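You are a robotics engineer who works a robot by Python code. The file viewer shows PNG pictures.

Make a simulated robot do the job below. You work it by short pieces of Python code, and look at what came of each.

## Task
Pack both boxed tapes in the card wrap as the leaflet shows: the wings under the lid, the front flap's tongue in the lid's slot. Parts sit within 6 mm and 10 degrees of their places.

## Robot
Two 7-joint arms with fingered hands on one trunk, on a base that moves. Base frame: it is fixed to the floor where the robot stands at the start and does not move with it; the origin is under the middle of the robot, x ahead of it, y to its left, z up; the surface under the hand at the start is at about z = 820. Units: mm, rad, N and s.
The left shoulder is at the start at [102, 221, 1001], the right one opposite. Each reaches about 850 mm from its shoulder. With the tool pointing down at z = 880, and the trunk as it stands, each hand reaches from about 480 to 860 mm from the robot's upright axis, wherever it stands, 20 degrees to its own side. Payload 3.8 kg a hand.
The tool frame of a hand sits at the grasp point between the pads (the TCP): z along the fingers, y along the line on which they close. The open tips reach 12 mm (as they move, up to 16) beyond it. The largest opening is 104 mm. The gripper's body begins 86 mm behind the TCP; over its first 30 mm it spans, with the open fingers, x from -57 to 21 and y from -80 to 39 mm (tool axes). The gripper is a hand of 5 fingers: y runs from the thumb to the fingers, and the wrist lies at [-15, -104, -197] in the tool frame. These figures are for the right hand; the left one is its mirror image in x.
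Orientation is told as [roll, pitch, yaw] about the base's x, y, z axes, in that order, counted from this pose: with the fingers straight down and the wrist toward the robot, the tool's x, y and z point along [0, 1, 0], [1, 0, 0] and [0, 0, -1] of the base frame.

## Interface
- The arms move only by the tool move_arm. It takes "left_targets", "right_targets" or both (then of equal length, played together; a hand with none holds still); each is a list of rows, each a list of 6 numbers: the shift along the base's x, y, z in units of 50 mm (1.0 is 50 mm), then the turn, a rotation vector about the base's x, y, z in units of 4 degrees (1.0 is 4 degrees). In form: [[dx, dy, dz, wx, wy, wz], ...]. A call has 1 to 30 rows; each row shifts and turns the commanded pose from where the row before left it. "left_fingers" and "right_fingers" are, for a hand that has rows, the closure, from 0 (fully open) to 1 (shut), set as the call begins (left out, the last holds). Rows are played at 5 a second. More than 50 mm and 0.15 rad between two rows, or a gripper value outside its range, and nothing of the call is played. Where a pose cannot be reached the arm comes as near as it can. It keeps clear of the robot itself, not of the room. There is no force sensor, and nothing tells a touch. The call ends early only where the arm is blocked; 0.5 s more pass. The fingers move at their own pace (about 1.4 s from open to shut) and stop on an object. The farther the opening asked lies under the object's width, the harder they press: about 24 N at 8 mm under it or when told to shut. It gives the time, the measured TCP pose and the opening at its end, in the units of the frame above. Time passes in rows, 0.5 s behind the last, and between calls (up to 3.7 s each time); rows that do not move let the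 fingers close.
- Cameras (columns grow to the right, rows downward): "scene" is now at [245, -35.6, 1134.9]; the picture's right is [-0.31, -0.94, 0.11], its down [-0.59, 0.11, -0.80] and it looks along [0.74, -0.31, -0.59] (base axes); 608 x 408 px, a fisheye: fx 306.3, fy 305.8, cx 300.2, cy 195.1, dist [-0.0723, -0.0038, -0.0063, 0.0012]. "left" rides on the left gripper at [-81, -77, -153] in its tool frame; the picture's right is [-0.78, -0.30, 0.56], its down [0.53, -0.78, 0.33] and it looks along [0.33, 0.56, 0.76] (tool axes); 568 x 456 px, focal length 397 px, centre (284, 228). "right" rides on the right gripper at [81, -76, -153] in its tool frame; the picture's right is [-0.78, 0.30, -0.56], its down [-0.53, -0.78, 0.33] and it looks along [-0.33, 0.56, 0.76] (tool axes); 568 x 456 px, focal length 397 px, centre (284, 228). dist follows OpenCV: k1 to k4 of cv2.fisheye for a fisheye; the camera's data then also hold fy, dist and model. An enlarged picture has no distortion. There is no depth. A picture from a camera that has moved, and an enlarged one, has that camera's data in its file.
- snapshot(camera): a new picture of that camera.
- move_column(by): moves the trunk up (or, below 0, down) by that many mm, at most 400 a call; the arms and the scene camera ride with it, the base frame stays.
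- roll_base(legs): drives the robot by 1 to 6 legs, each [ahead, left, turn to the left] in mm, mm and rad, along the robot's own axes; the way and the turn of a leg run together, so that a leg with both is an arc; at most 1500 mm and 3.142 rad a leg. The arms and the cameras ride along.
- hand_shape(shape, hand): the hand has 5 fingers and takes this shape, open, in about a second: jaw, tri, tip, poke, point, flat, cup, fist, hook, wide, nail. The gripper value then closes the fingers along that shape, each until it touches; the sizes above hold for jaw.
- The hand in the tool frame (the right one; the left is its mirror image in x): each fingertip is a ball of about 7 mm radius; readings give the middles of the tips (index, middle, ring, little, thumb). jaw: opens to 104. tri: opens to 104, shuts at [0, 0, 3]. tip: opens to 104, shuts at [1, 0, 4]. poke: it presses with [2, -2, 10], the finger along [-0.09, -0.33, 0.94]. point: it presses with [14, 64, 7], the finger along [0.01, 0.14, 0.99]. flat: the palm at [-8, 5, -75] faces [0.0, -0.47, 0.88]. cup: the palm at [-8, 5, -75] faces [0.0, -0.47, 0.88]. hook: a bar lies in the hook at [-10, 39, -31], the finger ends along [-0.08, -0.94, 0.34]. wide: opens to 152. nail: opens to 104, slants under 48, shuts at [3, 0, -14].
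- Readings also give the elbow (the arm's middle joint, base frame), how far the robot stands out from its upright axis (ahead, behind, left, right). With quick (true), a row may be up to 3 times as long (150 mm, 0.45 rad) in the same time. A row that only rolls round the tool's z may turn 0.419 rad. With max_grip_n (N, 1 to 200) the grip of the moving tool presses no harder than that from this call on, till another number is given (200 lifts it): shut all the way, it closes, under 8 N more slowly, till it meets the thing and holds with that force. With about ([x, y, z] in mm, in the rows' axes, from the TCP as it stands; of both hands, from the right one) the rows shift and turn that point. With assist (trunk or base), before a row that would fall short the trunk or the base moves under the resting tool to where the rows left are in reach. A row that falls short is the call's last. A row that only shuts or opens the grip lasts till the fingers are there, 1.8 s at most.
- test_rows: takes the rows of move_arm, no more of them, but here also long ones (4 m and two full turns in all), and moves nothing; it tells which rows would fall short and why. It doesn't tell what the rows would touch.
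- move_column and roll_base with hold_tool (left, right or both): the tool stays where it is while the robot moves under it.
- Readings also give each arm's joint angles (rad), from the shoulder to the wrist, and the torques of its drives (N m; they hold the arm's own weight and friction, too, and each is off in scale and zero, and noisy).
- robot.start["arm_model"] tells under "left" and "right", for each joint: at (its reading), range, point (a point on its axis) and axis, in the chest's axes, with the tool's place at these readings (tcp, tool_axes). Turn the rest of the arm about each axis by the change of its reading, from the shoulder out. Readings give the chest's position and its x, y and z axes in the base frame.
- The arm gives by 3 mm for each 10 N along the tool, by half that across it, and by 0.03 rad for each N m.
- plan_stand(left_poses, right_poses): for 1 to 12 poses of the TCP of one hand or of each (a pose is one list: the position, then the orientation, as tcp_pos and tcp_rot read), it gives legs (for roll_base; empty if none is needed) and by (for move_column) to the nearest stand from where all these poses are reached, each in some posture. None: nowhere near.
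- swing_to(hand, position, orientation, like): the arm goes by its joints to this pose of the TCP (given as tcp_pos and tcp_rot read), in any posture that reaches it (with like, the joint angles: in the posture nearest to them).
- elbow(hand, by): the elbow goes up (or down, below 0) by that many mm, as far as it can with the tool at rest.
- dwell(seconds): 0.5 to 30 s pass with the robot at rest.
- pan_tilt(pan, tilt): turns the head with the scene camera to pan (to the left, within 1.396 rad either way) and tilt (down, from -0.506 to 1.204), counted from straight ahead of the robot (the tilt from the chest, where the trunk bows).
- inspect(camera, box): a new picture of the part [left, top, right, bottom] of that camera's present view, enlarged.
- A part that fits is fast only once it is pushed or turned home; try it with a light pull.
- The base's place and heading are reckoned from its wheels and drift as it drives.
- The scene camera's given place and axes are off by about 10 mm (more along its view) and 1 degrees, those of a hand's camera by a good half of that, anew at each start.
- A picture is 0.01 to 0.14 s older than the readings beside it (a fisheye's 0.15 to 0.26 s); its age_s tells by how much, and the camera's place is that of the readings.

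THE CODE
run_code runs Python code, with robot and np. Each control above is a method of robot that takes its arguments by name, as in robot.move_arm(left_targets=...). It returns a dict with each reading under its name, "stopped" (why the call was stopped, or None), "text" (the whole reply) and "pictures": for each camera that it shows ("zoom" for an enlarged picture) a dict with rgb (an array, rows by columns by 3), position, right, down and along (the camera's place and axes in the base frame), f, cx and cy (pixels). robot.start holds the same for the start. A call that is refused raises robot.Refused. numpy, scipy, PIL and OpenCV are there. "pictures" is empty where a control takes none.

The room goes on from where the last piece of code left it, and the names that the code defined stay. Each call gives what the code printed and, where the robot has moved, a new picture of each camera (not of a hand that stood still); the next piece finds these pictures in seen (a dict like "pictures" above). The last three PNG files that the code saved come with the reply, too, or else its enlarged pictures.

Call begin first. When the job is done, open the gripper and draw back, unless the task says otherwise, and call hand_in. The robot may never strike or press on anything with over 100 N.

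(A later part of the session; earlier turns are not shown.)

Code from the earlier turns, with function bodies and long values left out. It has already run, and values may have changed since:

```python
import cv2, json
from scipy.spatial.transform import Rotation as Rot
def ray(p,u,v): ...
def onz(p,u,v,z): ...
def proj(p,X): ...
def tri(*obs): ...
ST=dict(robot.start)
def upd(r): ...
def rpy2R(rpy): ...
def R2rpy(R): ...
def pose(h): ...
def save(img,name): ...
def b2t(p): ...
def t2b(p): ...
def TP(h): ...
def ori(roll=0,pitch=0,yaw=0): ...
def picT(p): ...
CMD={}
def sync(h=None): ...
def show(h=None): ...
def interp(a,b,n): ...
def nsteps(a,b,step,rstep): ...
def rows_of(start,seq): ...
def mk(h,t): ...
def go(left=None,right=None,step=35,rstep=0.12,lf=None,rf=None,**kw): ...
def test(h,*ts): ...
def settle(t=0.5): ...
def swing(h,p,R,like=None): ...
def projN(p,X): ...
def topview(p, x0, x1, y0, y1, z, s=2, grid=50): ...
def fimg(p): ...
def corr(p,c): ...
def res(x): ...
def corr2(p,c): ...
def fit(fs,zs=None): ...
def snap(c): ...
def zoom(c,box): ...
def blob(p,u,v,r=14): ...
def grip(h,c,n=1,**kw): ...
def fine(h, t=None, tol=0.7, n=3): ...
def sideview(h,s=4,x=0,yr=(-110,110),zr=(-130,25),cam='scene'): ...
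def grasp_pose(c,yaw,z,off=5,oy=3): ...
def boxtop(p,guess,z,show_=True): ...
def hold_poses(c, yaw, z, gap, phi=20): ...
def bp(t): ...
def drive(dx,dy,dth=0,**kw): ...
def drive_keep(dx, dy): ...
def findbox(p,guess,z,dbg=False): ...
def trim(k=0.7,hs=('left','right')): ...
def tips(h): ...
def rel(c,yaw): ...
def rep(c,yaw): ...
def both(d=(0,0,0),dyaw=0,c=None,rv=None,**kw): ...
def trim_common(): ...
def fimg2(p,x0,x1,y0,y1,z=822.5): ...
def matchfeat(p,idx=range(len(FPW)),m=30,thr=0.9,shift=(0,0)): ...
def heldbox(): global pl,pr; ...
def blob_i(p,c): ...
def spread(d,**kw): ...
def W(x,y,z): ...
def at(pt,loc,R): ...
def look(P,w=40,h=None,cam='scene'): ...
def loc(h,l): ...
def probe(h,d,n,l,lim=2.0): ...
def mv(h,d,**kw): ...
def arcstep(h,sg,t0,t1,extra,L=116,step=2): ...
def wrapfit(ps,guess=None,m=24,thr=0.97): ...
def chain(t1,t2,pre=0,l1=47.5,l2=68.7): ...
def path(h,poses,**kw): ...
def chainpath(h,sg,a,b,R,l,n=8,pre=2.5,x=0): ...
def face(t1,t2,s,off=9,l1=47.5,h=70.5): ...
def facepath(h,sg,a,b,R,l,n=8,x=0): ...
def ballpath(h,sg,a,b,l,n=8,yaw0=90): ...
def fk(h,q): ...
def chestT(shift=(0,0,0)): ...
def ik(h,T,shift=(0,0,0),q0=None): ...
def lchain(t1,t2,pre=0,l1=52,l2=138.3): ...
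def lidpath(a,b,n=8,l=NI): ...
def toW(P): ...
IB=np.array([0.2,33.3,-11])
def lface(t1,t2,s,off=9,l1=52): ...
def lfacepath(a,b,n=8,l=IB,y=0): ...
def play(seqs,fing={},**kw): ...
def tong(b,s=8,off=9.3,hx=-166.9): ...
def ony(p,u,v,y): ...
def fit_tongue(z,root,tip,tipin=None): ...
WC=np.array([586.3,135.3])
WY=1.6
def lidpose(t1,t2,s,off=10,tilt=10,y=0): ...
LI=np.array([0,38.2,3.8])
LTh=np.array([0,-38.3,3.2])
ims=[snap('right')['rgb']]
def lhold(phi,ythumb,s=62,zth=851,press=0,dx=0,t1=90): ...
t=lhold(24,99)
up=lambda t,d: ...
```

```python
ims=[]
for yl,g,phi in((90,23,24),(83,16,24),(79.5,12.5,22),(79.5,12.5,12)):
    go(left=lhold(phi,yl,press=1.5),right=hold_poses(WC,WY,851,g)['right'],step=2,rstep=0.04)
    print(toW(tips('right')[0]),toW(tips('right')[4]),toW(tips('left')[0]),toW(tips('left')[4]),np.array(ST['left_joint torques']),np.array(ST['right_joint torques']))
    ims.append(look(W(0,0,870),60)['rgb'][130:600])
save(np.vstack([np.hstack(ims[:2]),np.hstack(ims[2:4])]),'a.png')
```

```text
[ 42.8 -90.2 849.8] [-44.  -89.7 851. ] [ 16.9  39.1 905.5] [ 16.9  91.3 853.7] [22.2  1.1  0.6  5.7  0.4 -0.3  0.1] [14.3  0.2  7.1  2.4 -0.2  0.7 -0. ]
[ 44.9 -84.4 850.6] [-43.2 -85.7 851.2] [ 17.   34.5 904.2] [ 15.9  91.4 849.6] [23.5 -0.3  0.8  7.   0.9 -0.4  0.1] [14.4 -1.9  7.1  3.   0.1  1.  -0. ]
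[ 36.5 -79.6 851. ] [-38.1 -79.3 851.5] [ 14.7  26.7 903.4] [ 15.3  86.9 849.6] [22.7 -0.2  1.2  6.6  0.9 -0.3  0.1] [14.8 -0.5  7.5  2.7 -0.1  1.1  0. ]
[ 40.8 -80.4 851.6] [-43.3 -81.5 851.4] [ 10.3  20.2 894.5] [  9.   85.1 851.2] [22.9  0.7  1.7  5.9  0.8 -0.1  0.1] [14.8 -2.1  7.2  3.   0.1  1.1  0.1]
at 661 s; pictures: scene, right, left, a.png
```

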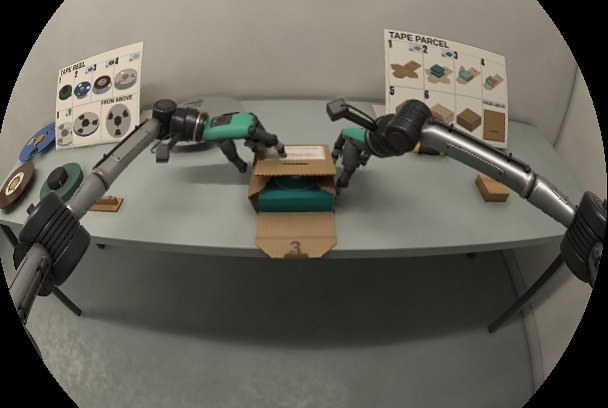

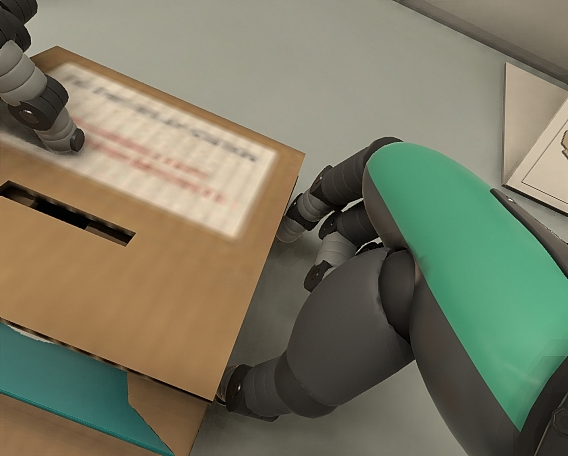

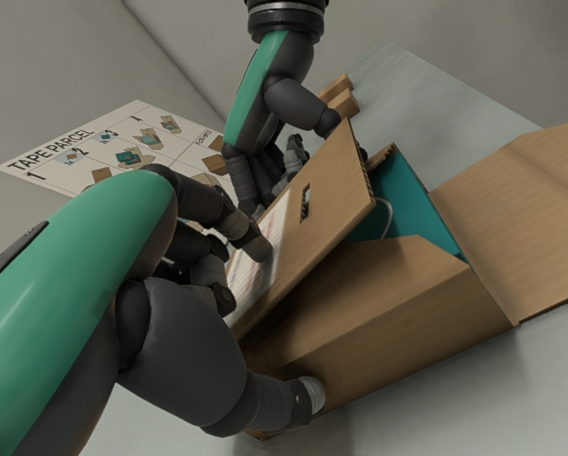

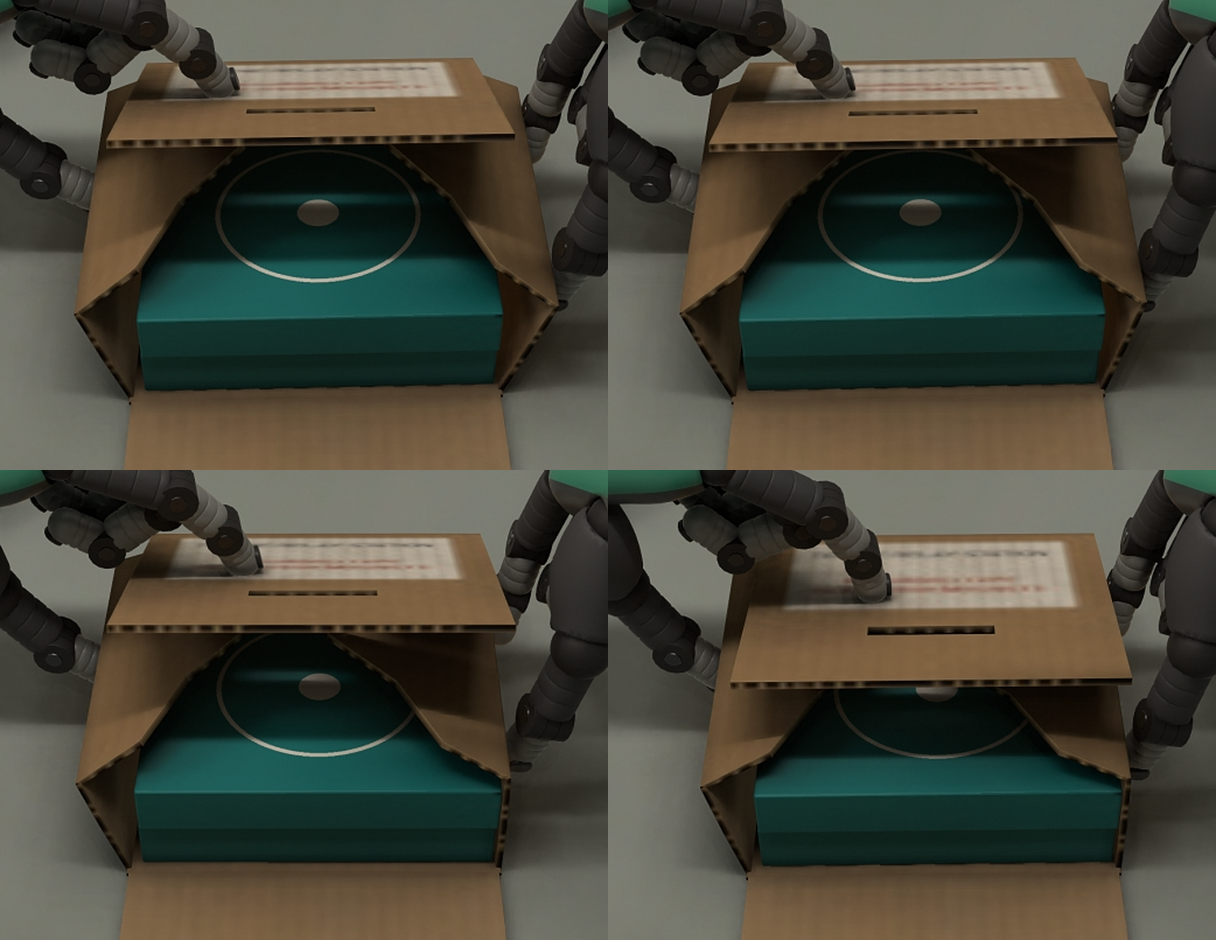

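```python
show('left'); print(ST['left_fingertips'])
go(left=lhold(20,79.5,press=1.5),step=2,rstep=0.04); show('left'); print(ST['left_fingertips'],toW(tips('left')[0]),toW(tips('left')[4]))
z=look(W(50,70,875),22); z=zoom('left',[190,240,400,440])
```

```text
left T [594.2 187.7 875.9] rpy [  0.5 -33.7 -88.4] err [-1.7  2.5  0.6] rerr [-0.2 -0.4  0.2] w 62.6 elb [ 280.3  434.5 1017.2] q [1.307, 0.391, -0.988, 0.716, 2.246, -1.302, -1.541]
[[0.9, 36.9, 2.3], [8.6, -5.1, -53.8], [24.2, -6.3, -60.3], [37.2, -7.9, -65.8], [-0.4, -41.1, 2.3]]
left T [598.6 190.7 879.9] rpy [ -0.3 -40.9 -88.2] err [-0.8  1.9  0.9] rerr [ 0.1  0.2 -0. ] w 61.6 elb [ 282.3  420.5 1014.1] q [1.3, 0.328, -0.918, 0.557, 2.314, -1.389, -1.644]
[[0.3, 37.5, 3.8], [9.0, -4.1, -50.5], [24.9, -6.9, -58.2], [36.3, -8.6, -63.6], [-1.1, -39.6, 3.0]] [ 14.2  24.2 901.6] [ 12.6  83.  851.7]
at 662 s; pictures: scene, left, 1085_zoom.png, 1087_zoom.png
```

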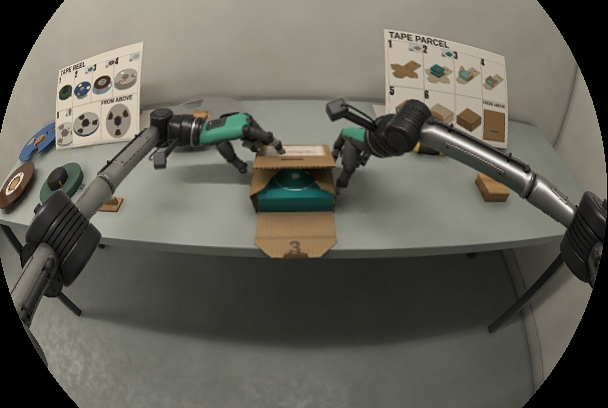

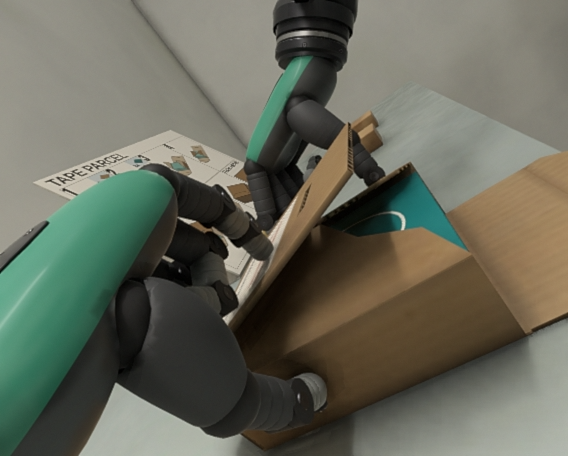

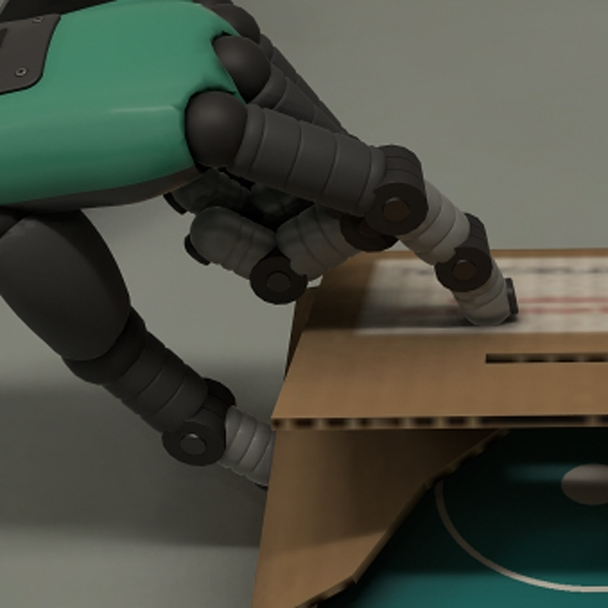

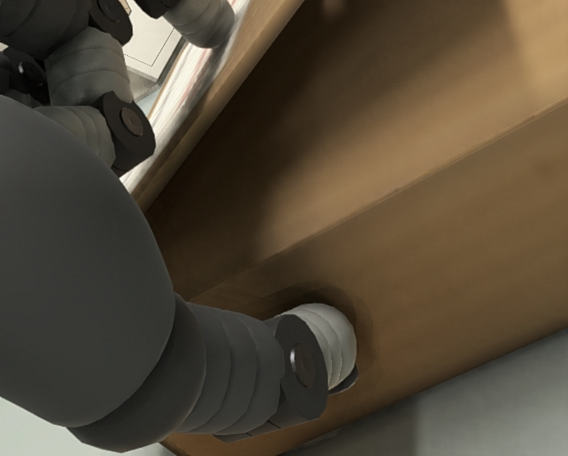

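```python
ims=[]
for yl,g,phi in((75.5,13,20),(75,13,12),(75,13,5),(75,13,0)):
    go(left=lhold(phi,yl,press=1.5),right=hold_poses(WC,WY,851,g)['right'],step=2,rstep=0.04)
    print(toW(tips('right')[0]),toW(tips('right')[4]),toW(tips('left')[0]),toW(tips('left')[4]),np.array(ST['left_joint torques']),np.array(ST['right_joint torques']))
    ims.append(look(W(0,0,870),60)['rgb'][130:600])
save(np.vstack([np.hstack(ims[:2]),np.hstack(ims[2:4])]),'a.png')
```

```text
[ 41.6 -79.7 849.1] [-43.4 -80.8 849.7] [ 14.2  22.5 901.5] [ 14.4  82.1 850.4] [24.6  0.4  1.4  6.2  1.1  0.2  0.1] [14.5 -1.5  7.4  2.5  0.   1.  -0. ]
[ 40.6 -80.7 850.6] [-44.3 -81.7 851.2] [ 11.1  15.1 893.6] [ 11.5  80.8 850.6] [21.9  0.4  1.9  6.1  0.8 -0.4  0.1] [14.7 -1.1  7.2  3.  -0.1  1.   0. ]
[ 40.4 -80.5 850.7] [-44.5 -81.5 851.3] [  8.5  11.  888.1] [  8.9  80.8 852.2] [23.3 -0.1  2.   5.1  0.8 -0.1  0.2] [14.5 -1.4  7.5  2.9 -0.   1.1  0.1]
[ 40.3 -80.4 850.8] [-44.6 -81.4 851.4] [  7.3   8.1 883.8] [  7.   80.1 853. ] [22.3 -0.2  2.   4.9  0.5  0.4  0.1] [14.6 -1.3  7.4  2.4 -0.1  1.   0.1]
at 666 s; pictures: scene, left, a.png
```

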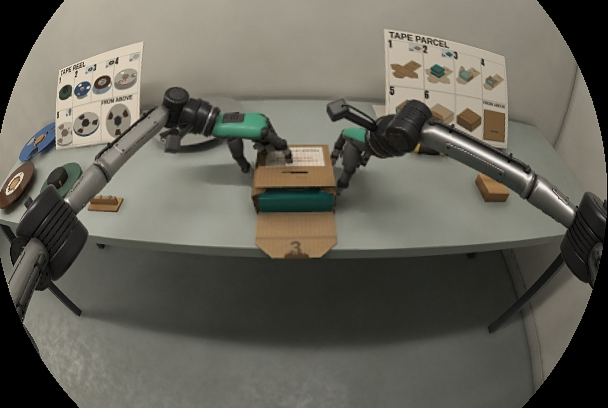

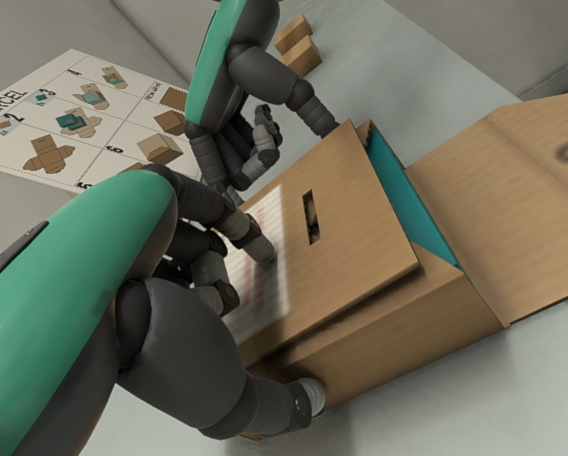

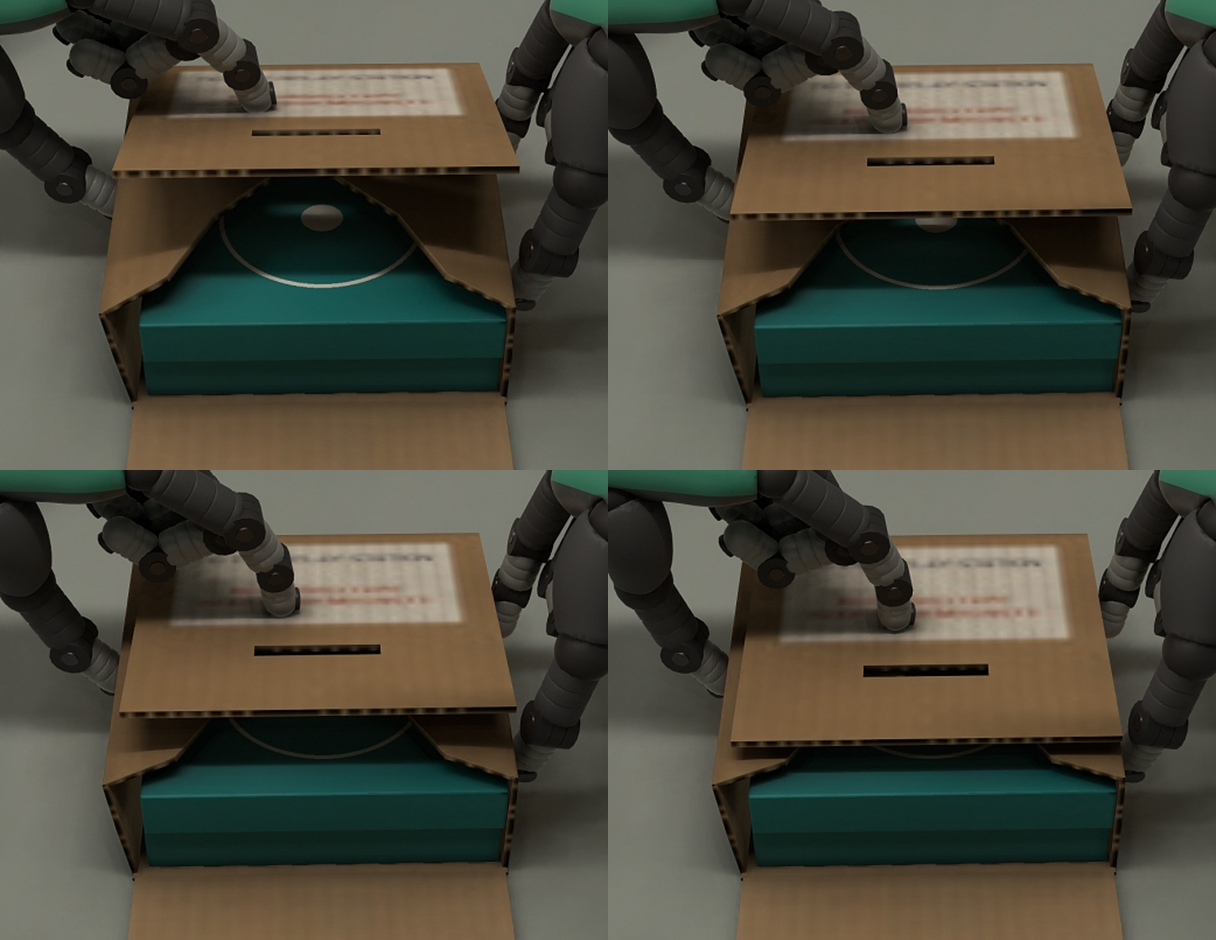

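```python
pl=snap('left'); pr=snap('right'); save(cv2.resize(pr['rgb'],None,fx=2,fy=2,interpolation=cv2.INTER_CUBIC),'a.png'); save(cv2.resize(pl['rgb'],None,fx=2,fy=2,interpolation=cv2.INTER_CUBIC),'b.png')
save(np.hstack([topview(p,480,680,40,230,876,s=4,grid=10) for p in(pl,pr)]),'c.png'); show()
```

```text
left T [591.8 178.4 871.7] rpy [  0.  -23.  -88.2] err [-1.   1.8  2.4] rerr [-0.3 -0.   0.2] w 61.3 elb [ 285.4  435.3 1026.6] q [1.358, 0.398, -1.063, 0.813, 2.093, -1.251, -1.382]
right T [586.7  54.1 854.6] rpy [20.2 -0.3  1.6] err [-1.8 -0.   0.3] rerr [ 0.2 -0.3  0. ] w 73.0 elb [ 245.6 -256.2 1051. ] q [1.443, 0.688, -1.412, 1.56, 1.005, -0.873, 1.065]
at 666 s; pictures: a.png, b.png, c.png
```

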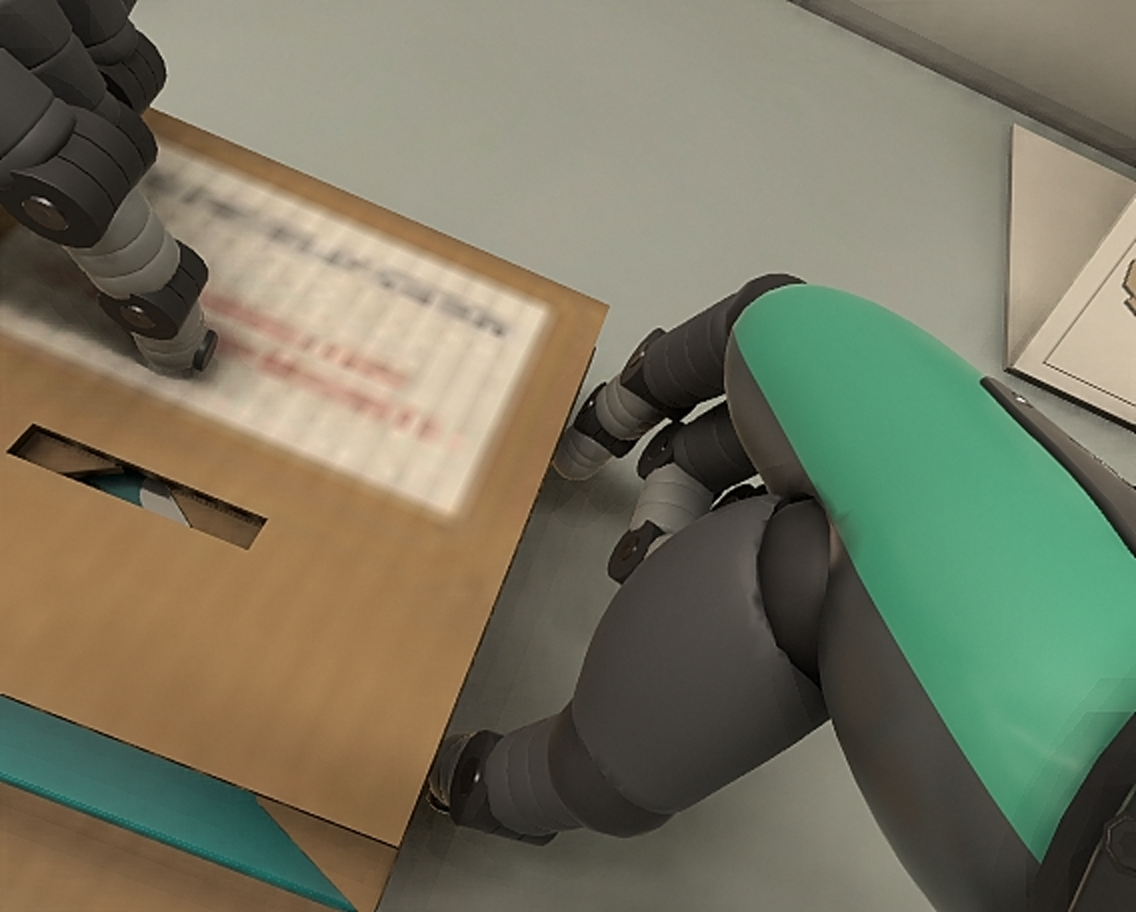

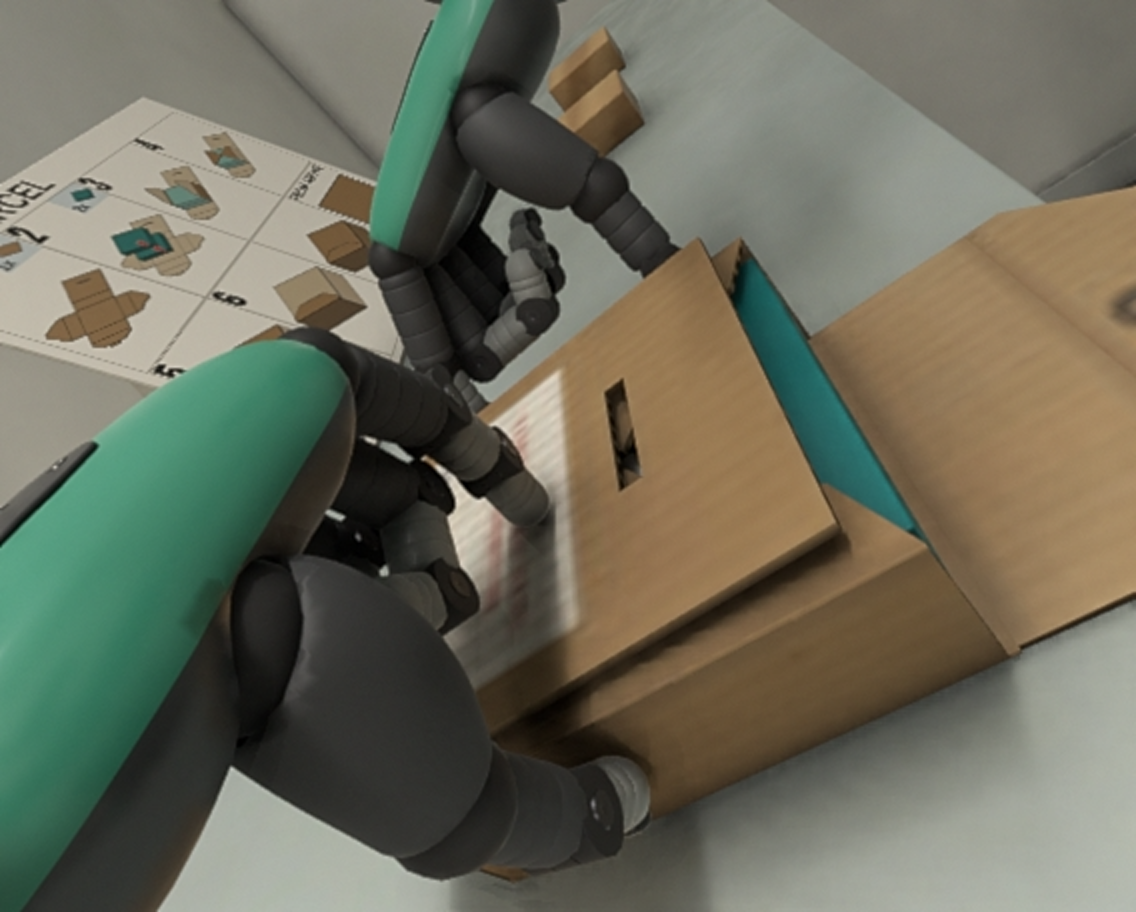

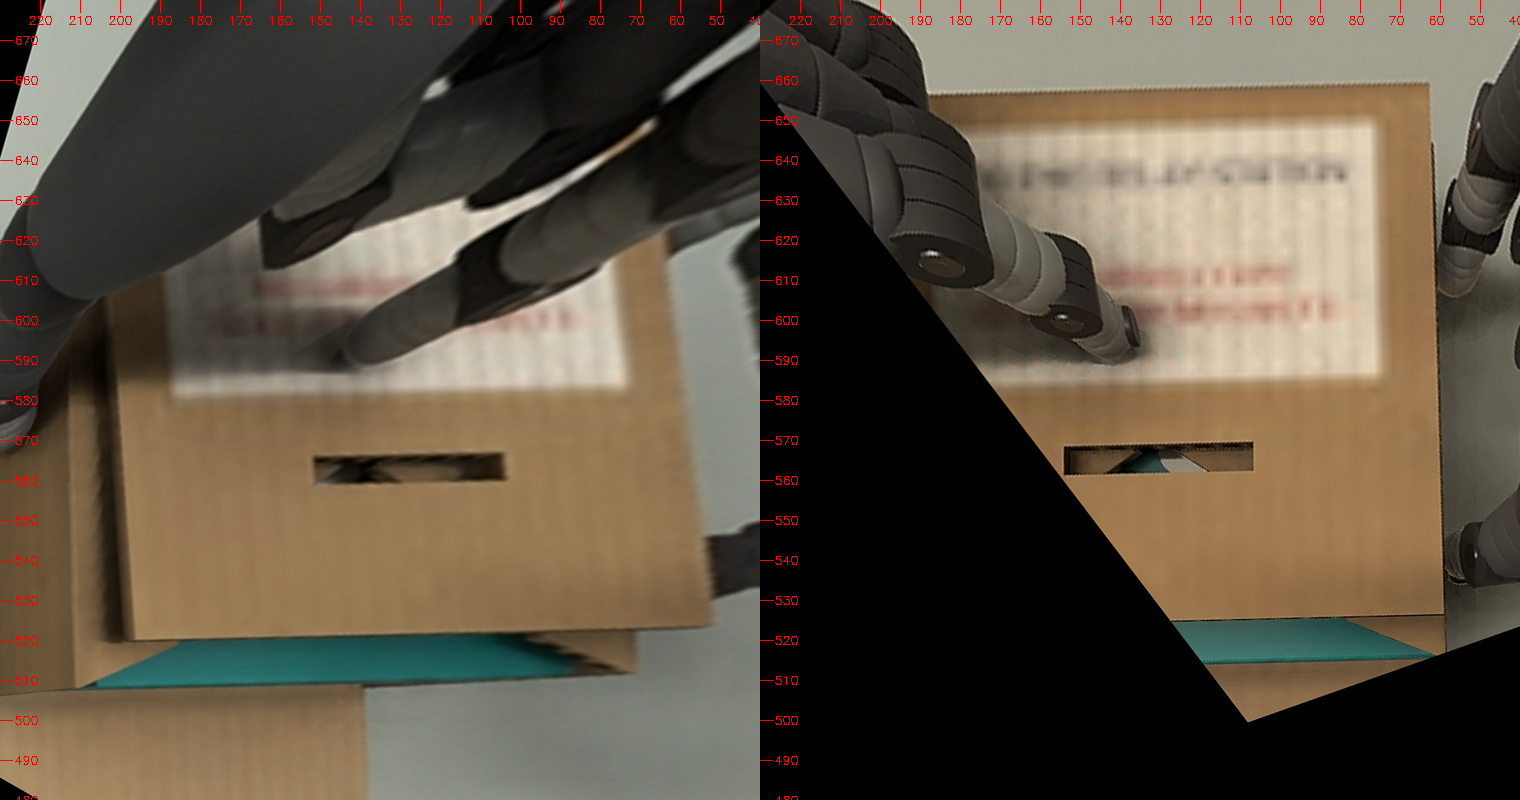

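```python
def turn_about(h,l,rv,d=(0,0,0),n=6):
    p,R=CMD[h]; c=p+R@np.array(l); ps=[]
    for s in np.linspace(0,1,n+1)[1:]:
        R2=Rot.from_rotvec(np.radians(np.array(rv))*s).as_matrix()@R; ps.append(at(c+np.array(d)*s,l,R2))
    return path(h,ps)
def state():
    print('L',toW(tips('left')[0]),toW(tips('left')[4]),'R',toW(tips('right')[0]),toW(tips('right')[4]),np.array(ST['left_joint torques']),np.array(ST['right_joint torques']))
ims=[]
mv('left',[0,-3.5,0],step=1); state(); ims.append(look(W(0,0,870),60)['rgb'][130:600])
mv('left',[0,-3.5,0],step=1); state(); ims.append(look(W(0,0,870),60)['rgb'][130:600])
turn_about('left',LTh,[0,0,-5]); state(); ims.append(look(W(0,0,870),60)['rgb'][130:600])
turn_about('left',LTh,[0,0,-5]); state(); ims.append(look(W(0,0,870),60)['rgb'][130:600])
save(np.vstack([np.hstack(ims[:2]),np.hstack(ims[2:4])]),'a.png')
pl=snap('left'); pr=snap('right'); save(np.hstack([topview(p,480,680,40,230,876,s=4,grid=10) for p in(pl,pr)]),'c.png')
```

```text
L [  7.4   5.3 882.1] [  6.3  78.  850.8] R [ 40.2 -80.3 850.8] [-44.7 -81.3 851.4] [22.1 -0.7  1.8  4.2  0.5  0.4 -0. ] [14.7 -1.1  7.4  2.8  0.   1.   0. ]
L [  8.4   3.  884.7] [  8.   77.8 852.8] R [ 40.2 -80.3 850.8] [-44.7 -81.3 851.4] [20.8 -1.2  1.9  5.1  0.7  0.4  0.2] [14.8 -1.1  7.5  3.   0.   1.1  0. ]
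L [  1.6   3.3 881.5] [  6.9  74.8 852.3] R [ 40.3 -80.4 850.8] [-44.6 -81.4 851.4] [20.3 -2.   1.2  5.1  0.6 -0.2  0. ] [14.8 -1.1  7.4  3.1  0.   1.1  0. ]
L [ -2.2   2.9 881.5] [  7.7  75.8 853.1] R [ 40.4 -80.7 851.5] [-44.5 -81.3 851.4] [20.9 -1.3  1.2  5.   0.6 -0.3 -0.1] [14.6 -1.2  7.5  3.1  0.1  1.1  0. ]
at 672 s; pictures: scene, left, a.png, c.png
```

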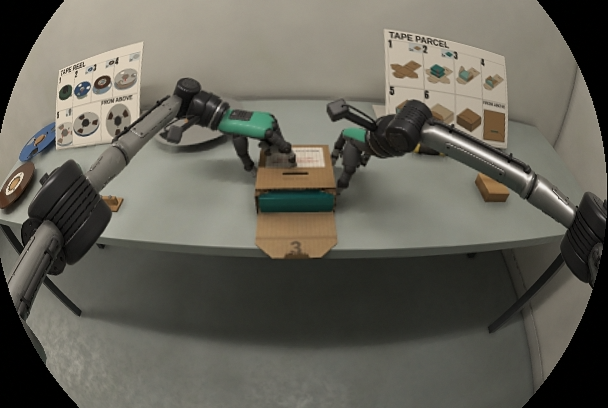

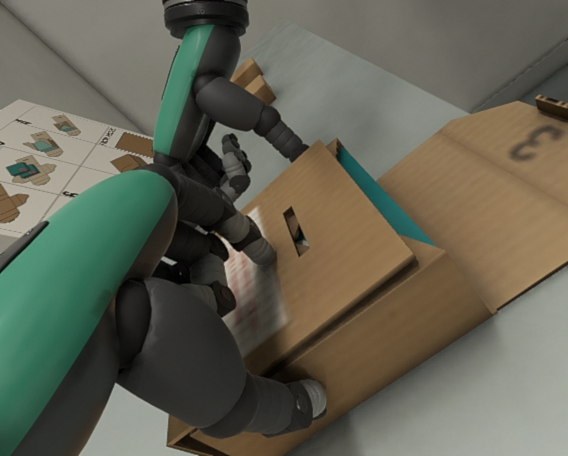

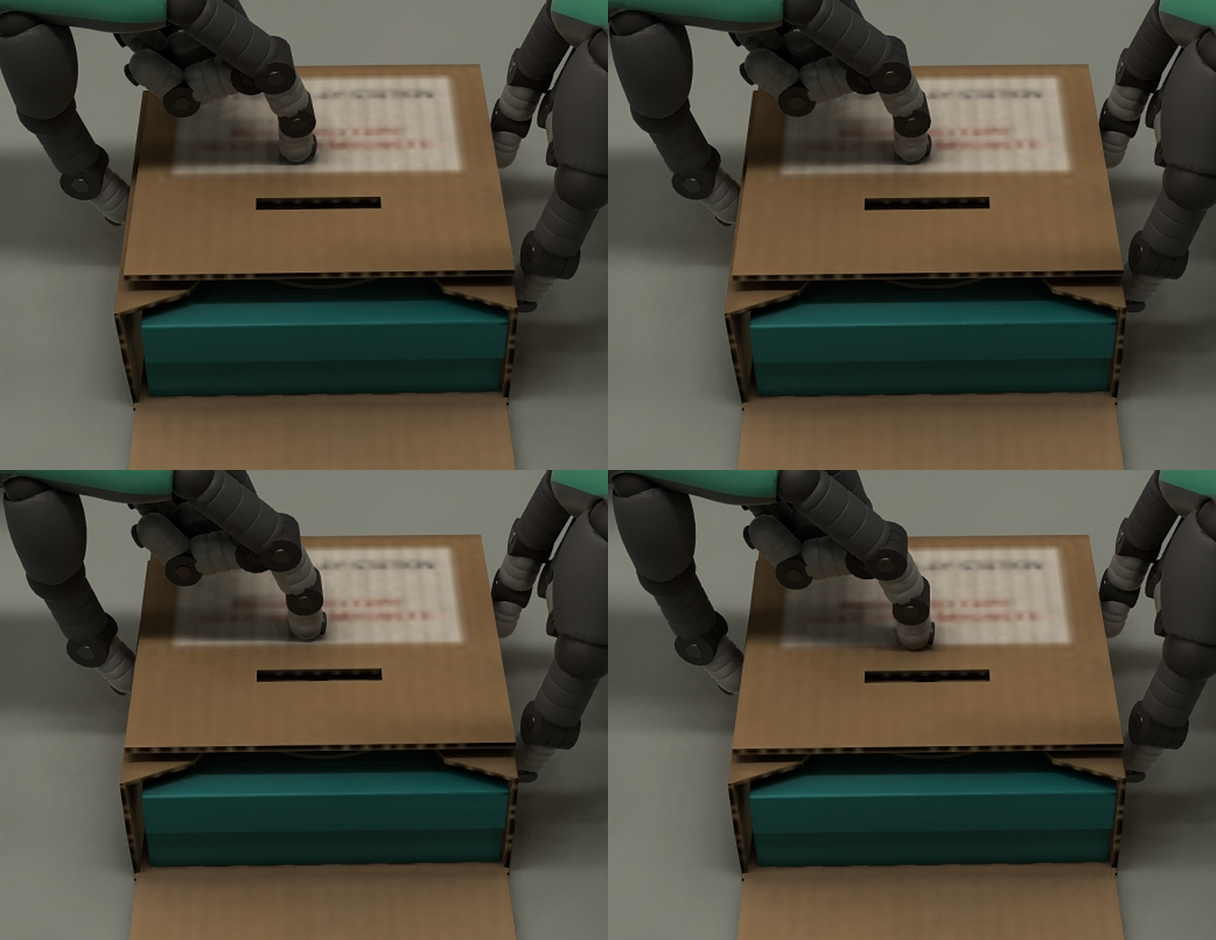

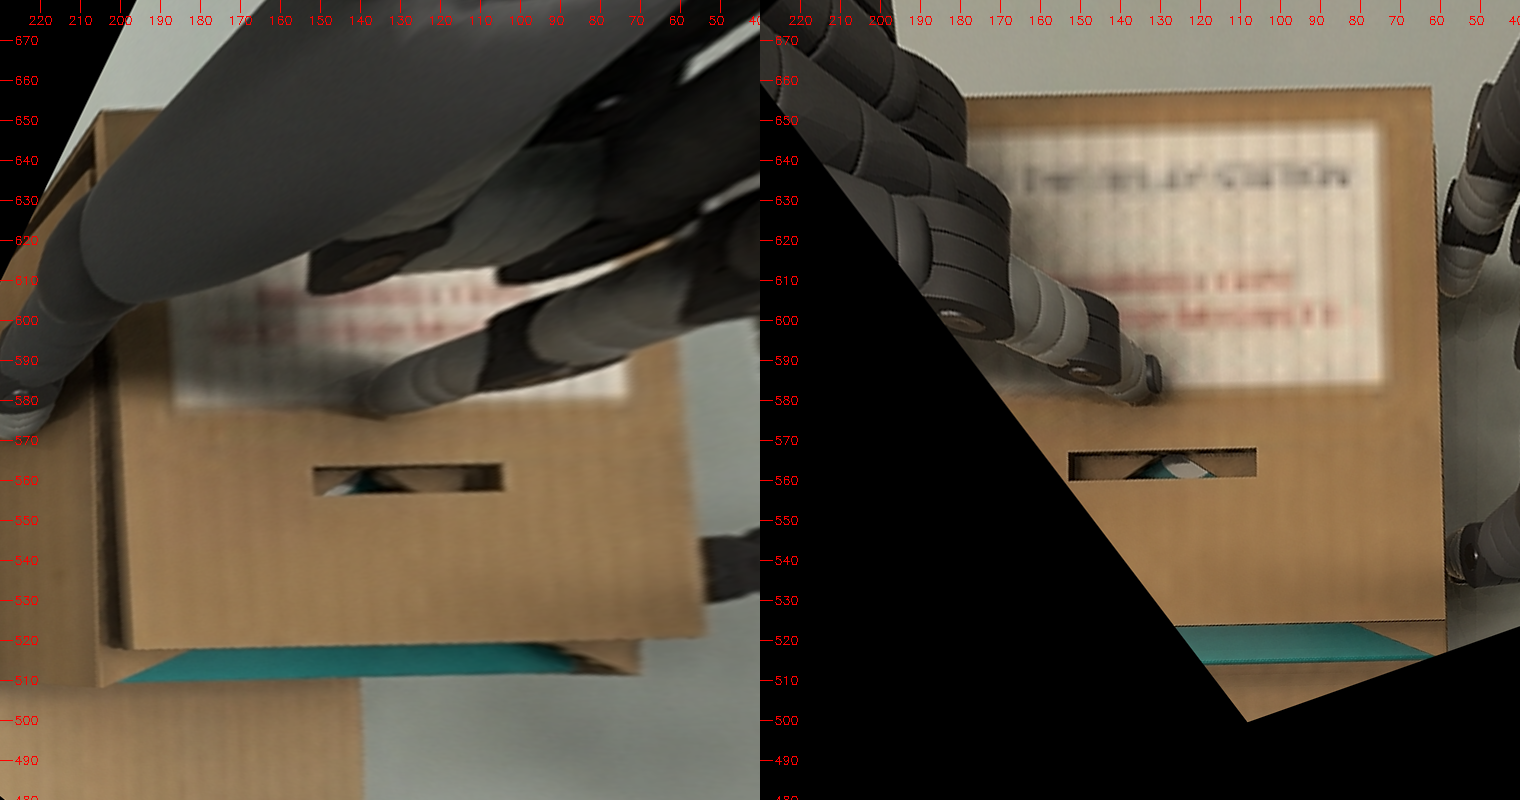

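```python
mv('right',[0,-8,0],step=2); mv('right',[0,-25,10],step=8); z0=look(W(0,0,870),60)
mv('right',[0,0,60],step=15); grip('right',0.6,2); RI=np.array(ST['right_fingertips'][0]); print(ST['right_fingertips'])
Rr=ori(12,15,WY)
P=np.array([651,131.3-42,882.]); print(test('right',at(P+[0,-20,30],RI,Rr),at(P+[0,0,-4],RI,Rr)))
go(right=at(P+[0,-20,30],RI,Rr)); trim(0.6,['right']); go(right=at(P+[0,0,5],RI,Rr),step=6); trim(0.5,['right'])
probe('right',[0,0,-1.5],10,RI,3.2); z=look(W(0,0,870),60)
```

```text
[[0.6, 26.9, 4.2], [-9.1, -4.0, -47.7], [-24.7, -6.3, -55.2], [-36.9, -8.9, -62.1], [-0.3, -28.3, 3.3]]
every row is in reach
right fingertips at the last pose, as now bent (base frame): [[776.0, 85.0, 878.0], [753.0, 72.0, 932.0], [746.0, 56.0, 937.0], [742.0, 43.0, 942.0], [724.0, 101.0, 893.0]]
[649.8  90.4 885.4] [650.   89.1 884.6] -0.9 [  0.4  28.2   3.8  -0.3 -28.3   3.3] [17.1 -1.5  6.   1.5  0.1  0.6 -0.1]
[649.8  90.4 883.9] [649.2  89.6 883.5] -0.5 [  0.4  28.2   3.8  -0.3 -28.3   3.3] [17.2 -0.3  5.6  1.9 -0.1  0.6 -0.1]
[649.8  90.4 882.4] [650.7  89.5 883.4] 0.9 [  0.4  28.2   3.8  -0.3 -28.3   3.3] [17.3 -1.2  5.3  1.5 -0.1  0.6  0. ]
[649.8  90.4 880.9] [649.7  89.2 881.7] 0.7 [ -0.1  27.5   3.7  -0.3 -28.3   3.3] [17.2 -0.9  5.3  1.5 -0.1  0.4 -0. ]
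[649.8  90.4 879.4] [650.   89.1 882.1] 2.5 [ -0.1  27.5   3.7  -0.3 -28.3   3.3] [15.7 -1.5  4.8  1.4 -0.   0.4 -0.1]
[649.8  90.4 877.9] [650.9  89.2 881.8] 3.7 [  0.1  25.9   4.3  -0.3 -28.3   3.3] [14.2 -1.9  4.2  1.2  0.1  0.2 -0.1]
at 683 s; pictures: scene, right, 1131_zoom.png, 1145_zoom.png
```

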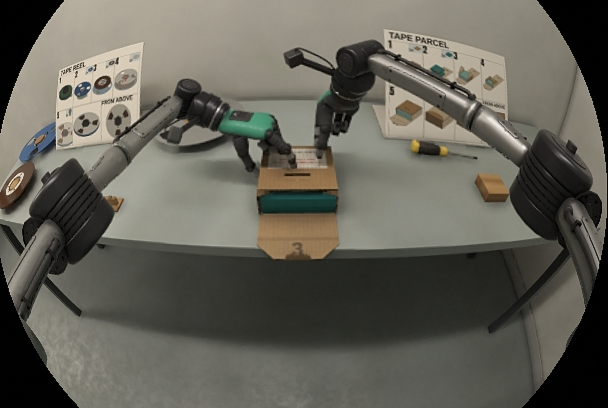

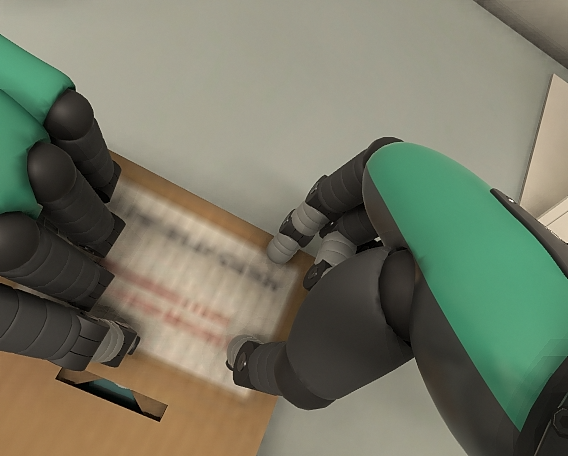

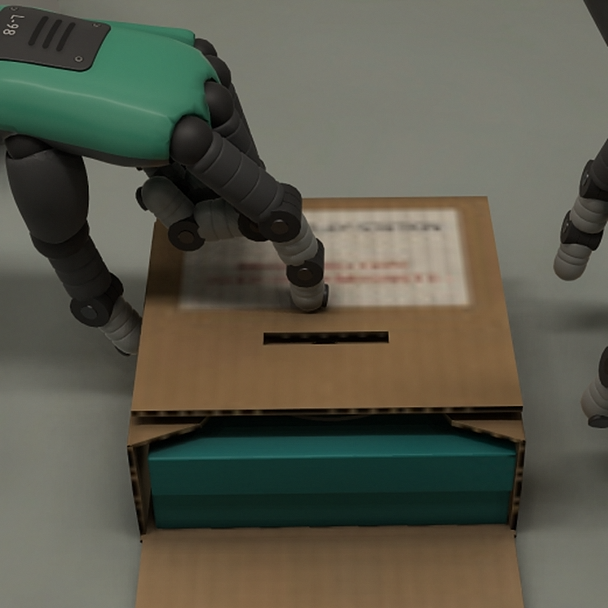

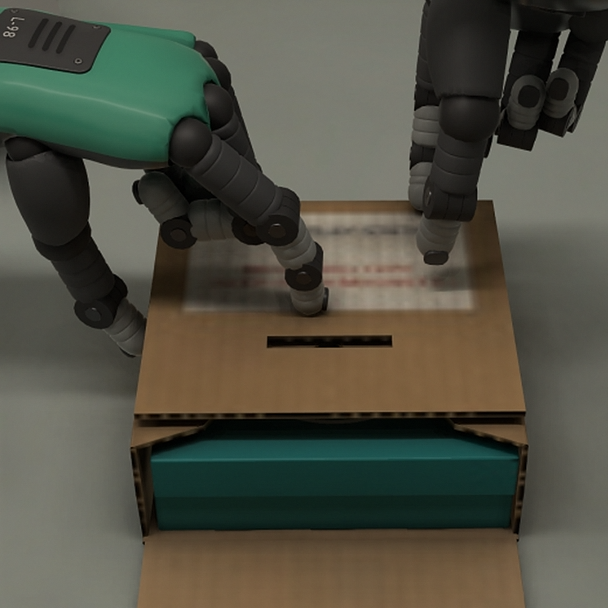

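```python
ims=[]
for d in(5,4):
    mv('right',[-d,0,0.3],step=1.2); state(); pl=snap('left'); ims.append(topview(pl,490,600,40,230,876,s=4,grid=10))
save(np.vstack(ims),'a.png'); z=look(W(0,0,870),60)
```

```text
L [ -5.1   1.6 881.7] [  6.5  73.2 852.4] R [ 62.4 -46.8 882.5] [  6.1 -47.9 898.2] [23.3  0.1  1.2  4.   0.5 -0.1  0. ] [13.3 -1.1  3.8  1.8  0.4 -0.2 -0.1]
L [ -4.9   2.6 881.1] [  6.4  72.4 851.6] R [ 54.  -47.2 881.5] [  1.3 -47.5 896.2] [23.6  0.   1.4  4.5  0.5  0.4 -0. ] [14.3 -0.8  4.2  1.2  0.2 -0.5 -0.1]
at 686 s; pictures: scene, right, a.png
```

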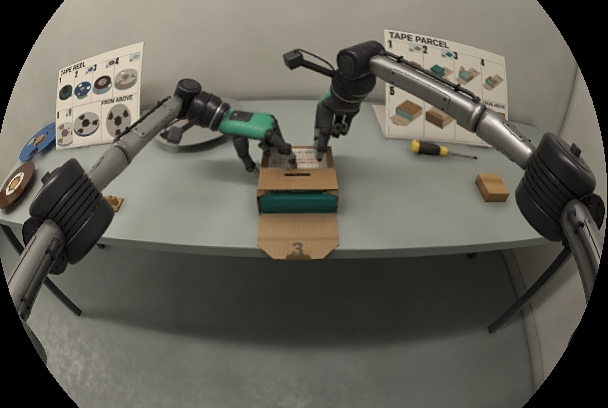

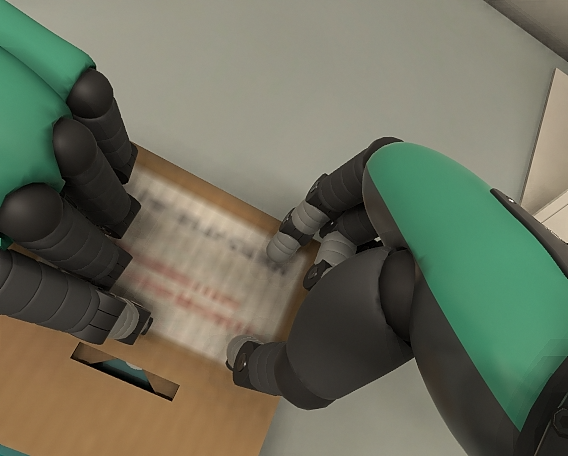

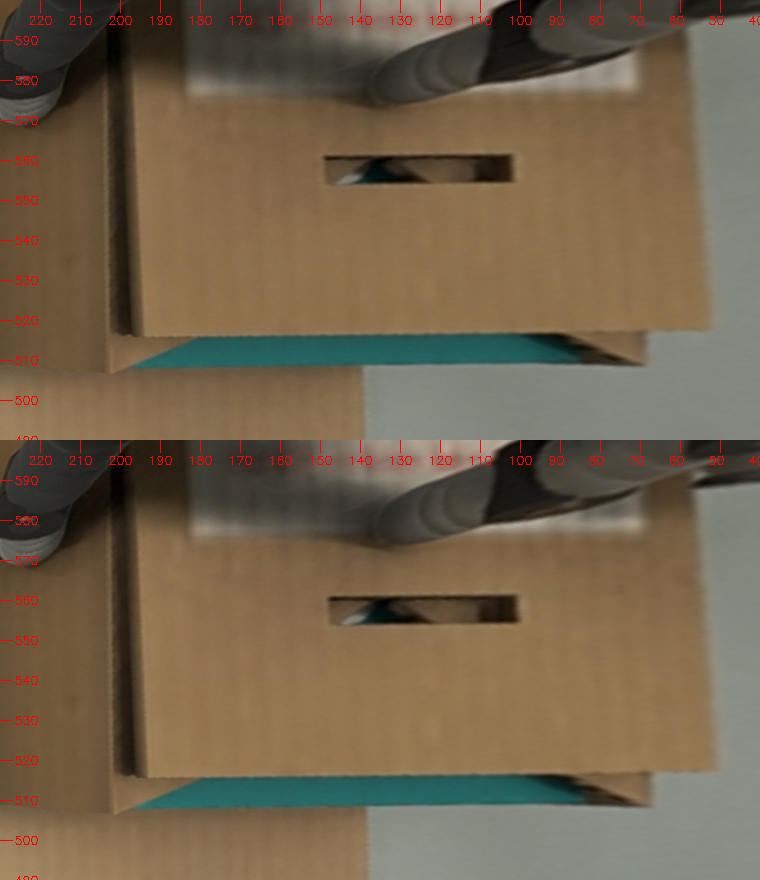

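```python
import inspect as _i
show()
```

```text
left T [585.5 172.8 870.6] rpy [  0.3 -22.9 -98.5] err [-1.4  2.8  1.3] rerr [-0.2 -0.2  0. ] w 62.9 elb [ 297.5  386.  1047.8] q [1.442, 0.222, -1.058, 0.489, 2.094, -1.477, -1.593]
right T [617.1  88.2 892.2] rpy [12.3 14.7  1.6] err [ 1.3 -0.   2.8] rerr [ 0.2 -0.3 -0. ] w 42.6 elb [ 293.8 -163.  1091. ] q [1.628, 0.326, -1.419, 1.058, 1.3, -1.197, 0.792]
at 686 s; pictures: none, as the robot has not moved
```

```python
ps={c:snap(c) for c in ('scene','left','right')}
save(cv2.resize(ps['scene']['rgb'],None,fx=2,fy=2,interpolation=cv2.INTER_CUBIC),'a.png')
save(cv2.resize(ps['left']['rgb'],None,fx=2,fy=2,interpolation=cv2.INTER_CUBIC),'b.png')
save(cv2.resize(ps['right']['rgb'],None,fx=2,fy=2,interpolation=cv2.INTER_CUBIC),'c.png')
state(); print(tips('left'),tips('right')); print(WC,WY,RI,LI,LTh)
for c in ps: print(c,ps[c]['position'],ps[c]['along'])
```

```text
L [ -4.9   2.6 881.1] [  6.4  72.4 851.6] R [ 54.  -47.2 881.5] [  1.3 -47.5 896.2] [23.6  0.   1.4  4.5  0.5  0.4 -0. ] [14.3 -0.8  4.2  1.2  0.2 -0.5 -0.1]
[[581.3 137.8 881.1]
 [597.3 194.5 917. ]
 [614.2 197.6 924.1]
 [625.7 199.5 928.7]
 [590.7 207.8 851.6]] [[641.6  89.6 881.5]
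 [625.1  69.3 936.4]
 [624.3  52.5 940.9]
 [624.8  39.1 944.6]
 [588.9  87.8 896.2]]
[586.3 135.3] 1.6 [ 0.6 26.9  4.2] [ 0.  38.2  3.8] [  0.  -38.3   3.2]
scene [ 129.7  128.2 1246. ] [ 0.7 -0.  -0.7]
left [515.6 312.2 985.8] [ 0.2 -0.8 -0.5]
right [ 584.2  124.4 1073.8] [ 0.3 -0.2 -0.9]
at 686 s; pictures: a.png, b.png, c.png
```

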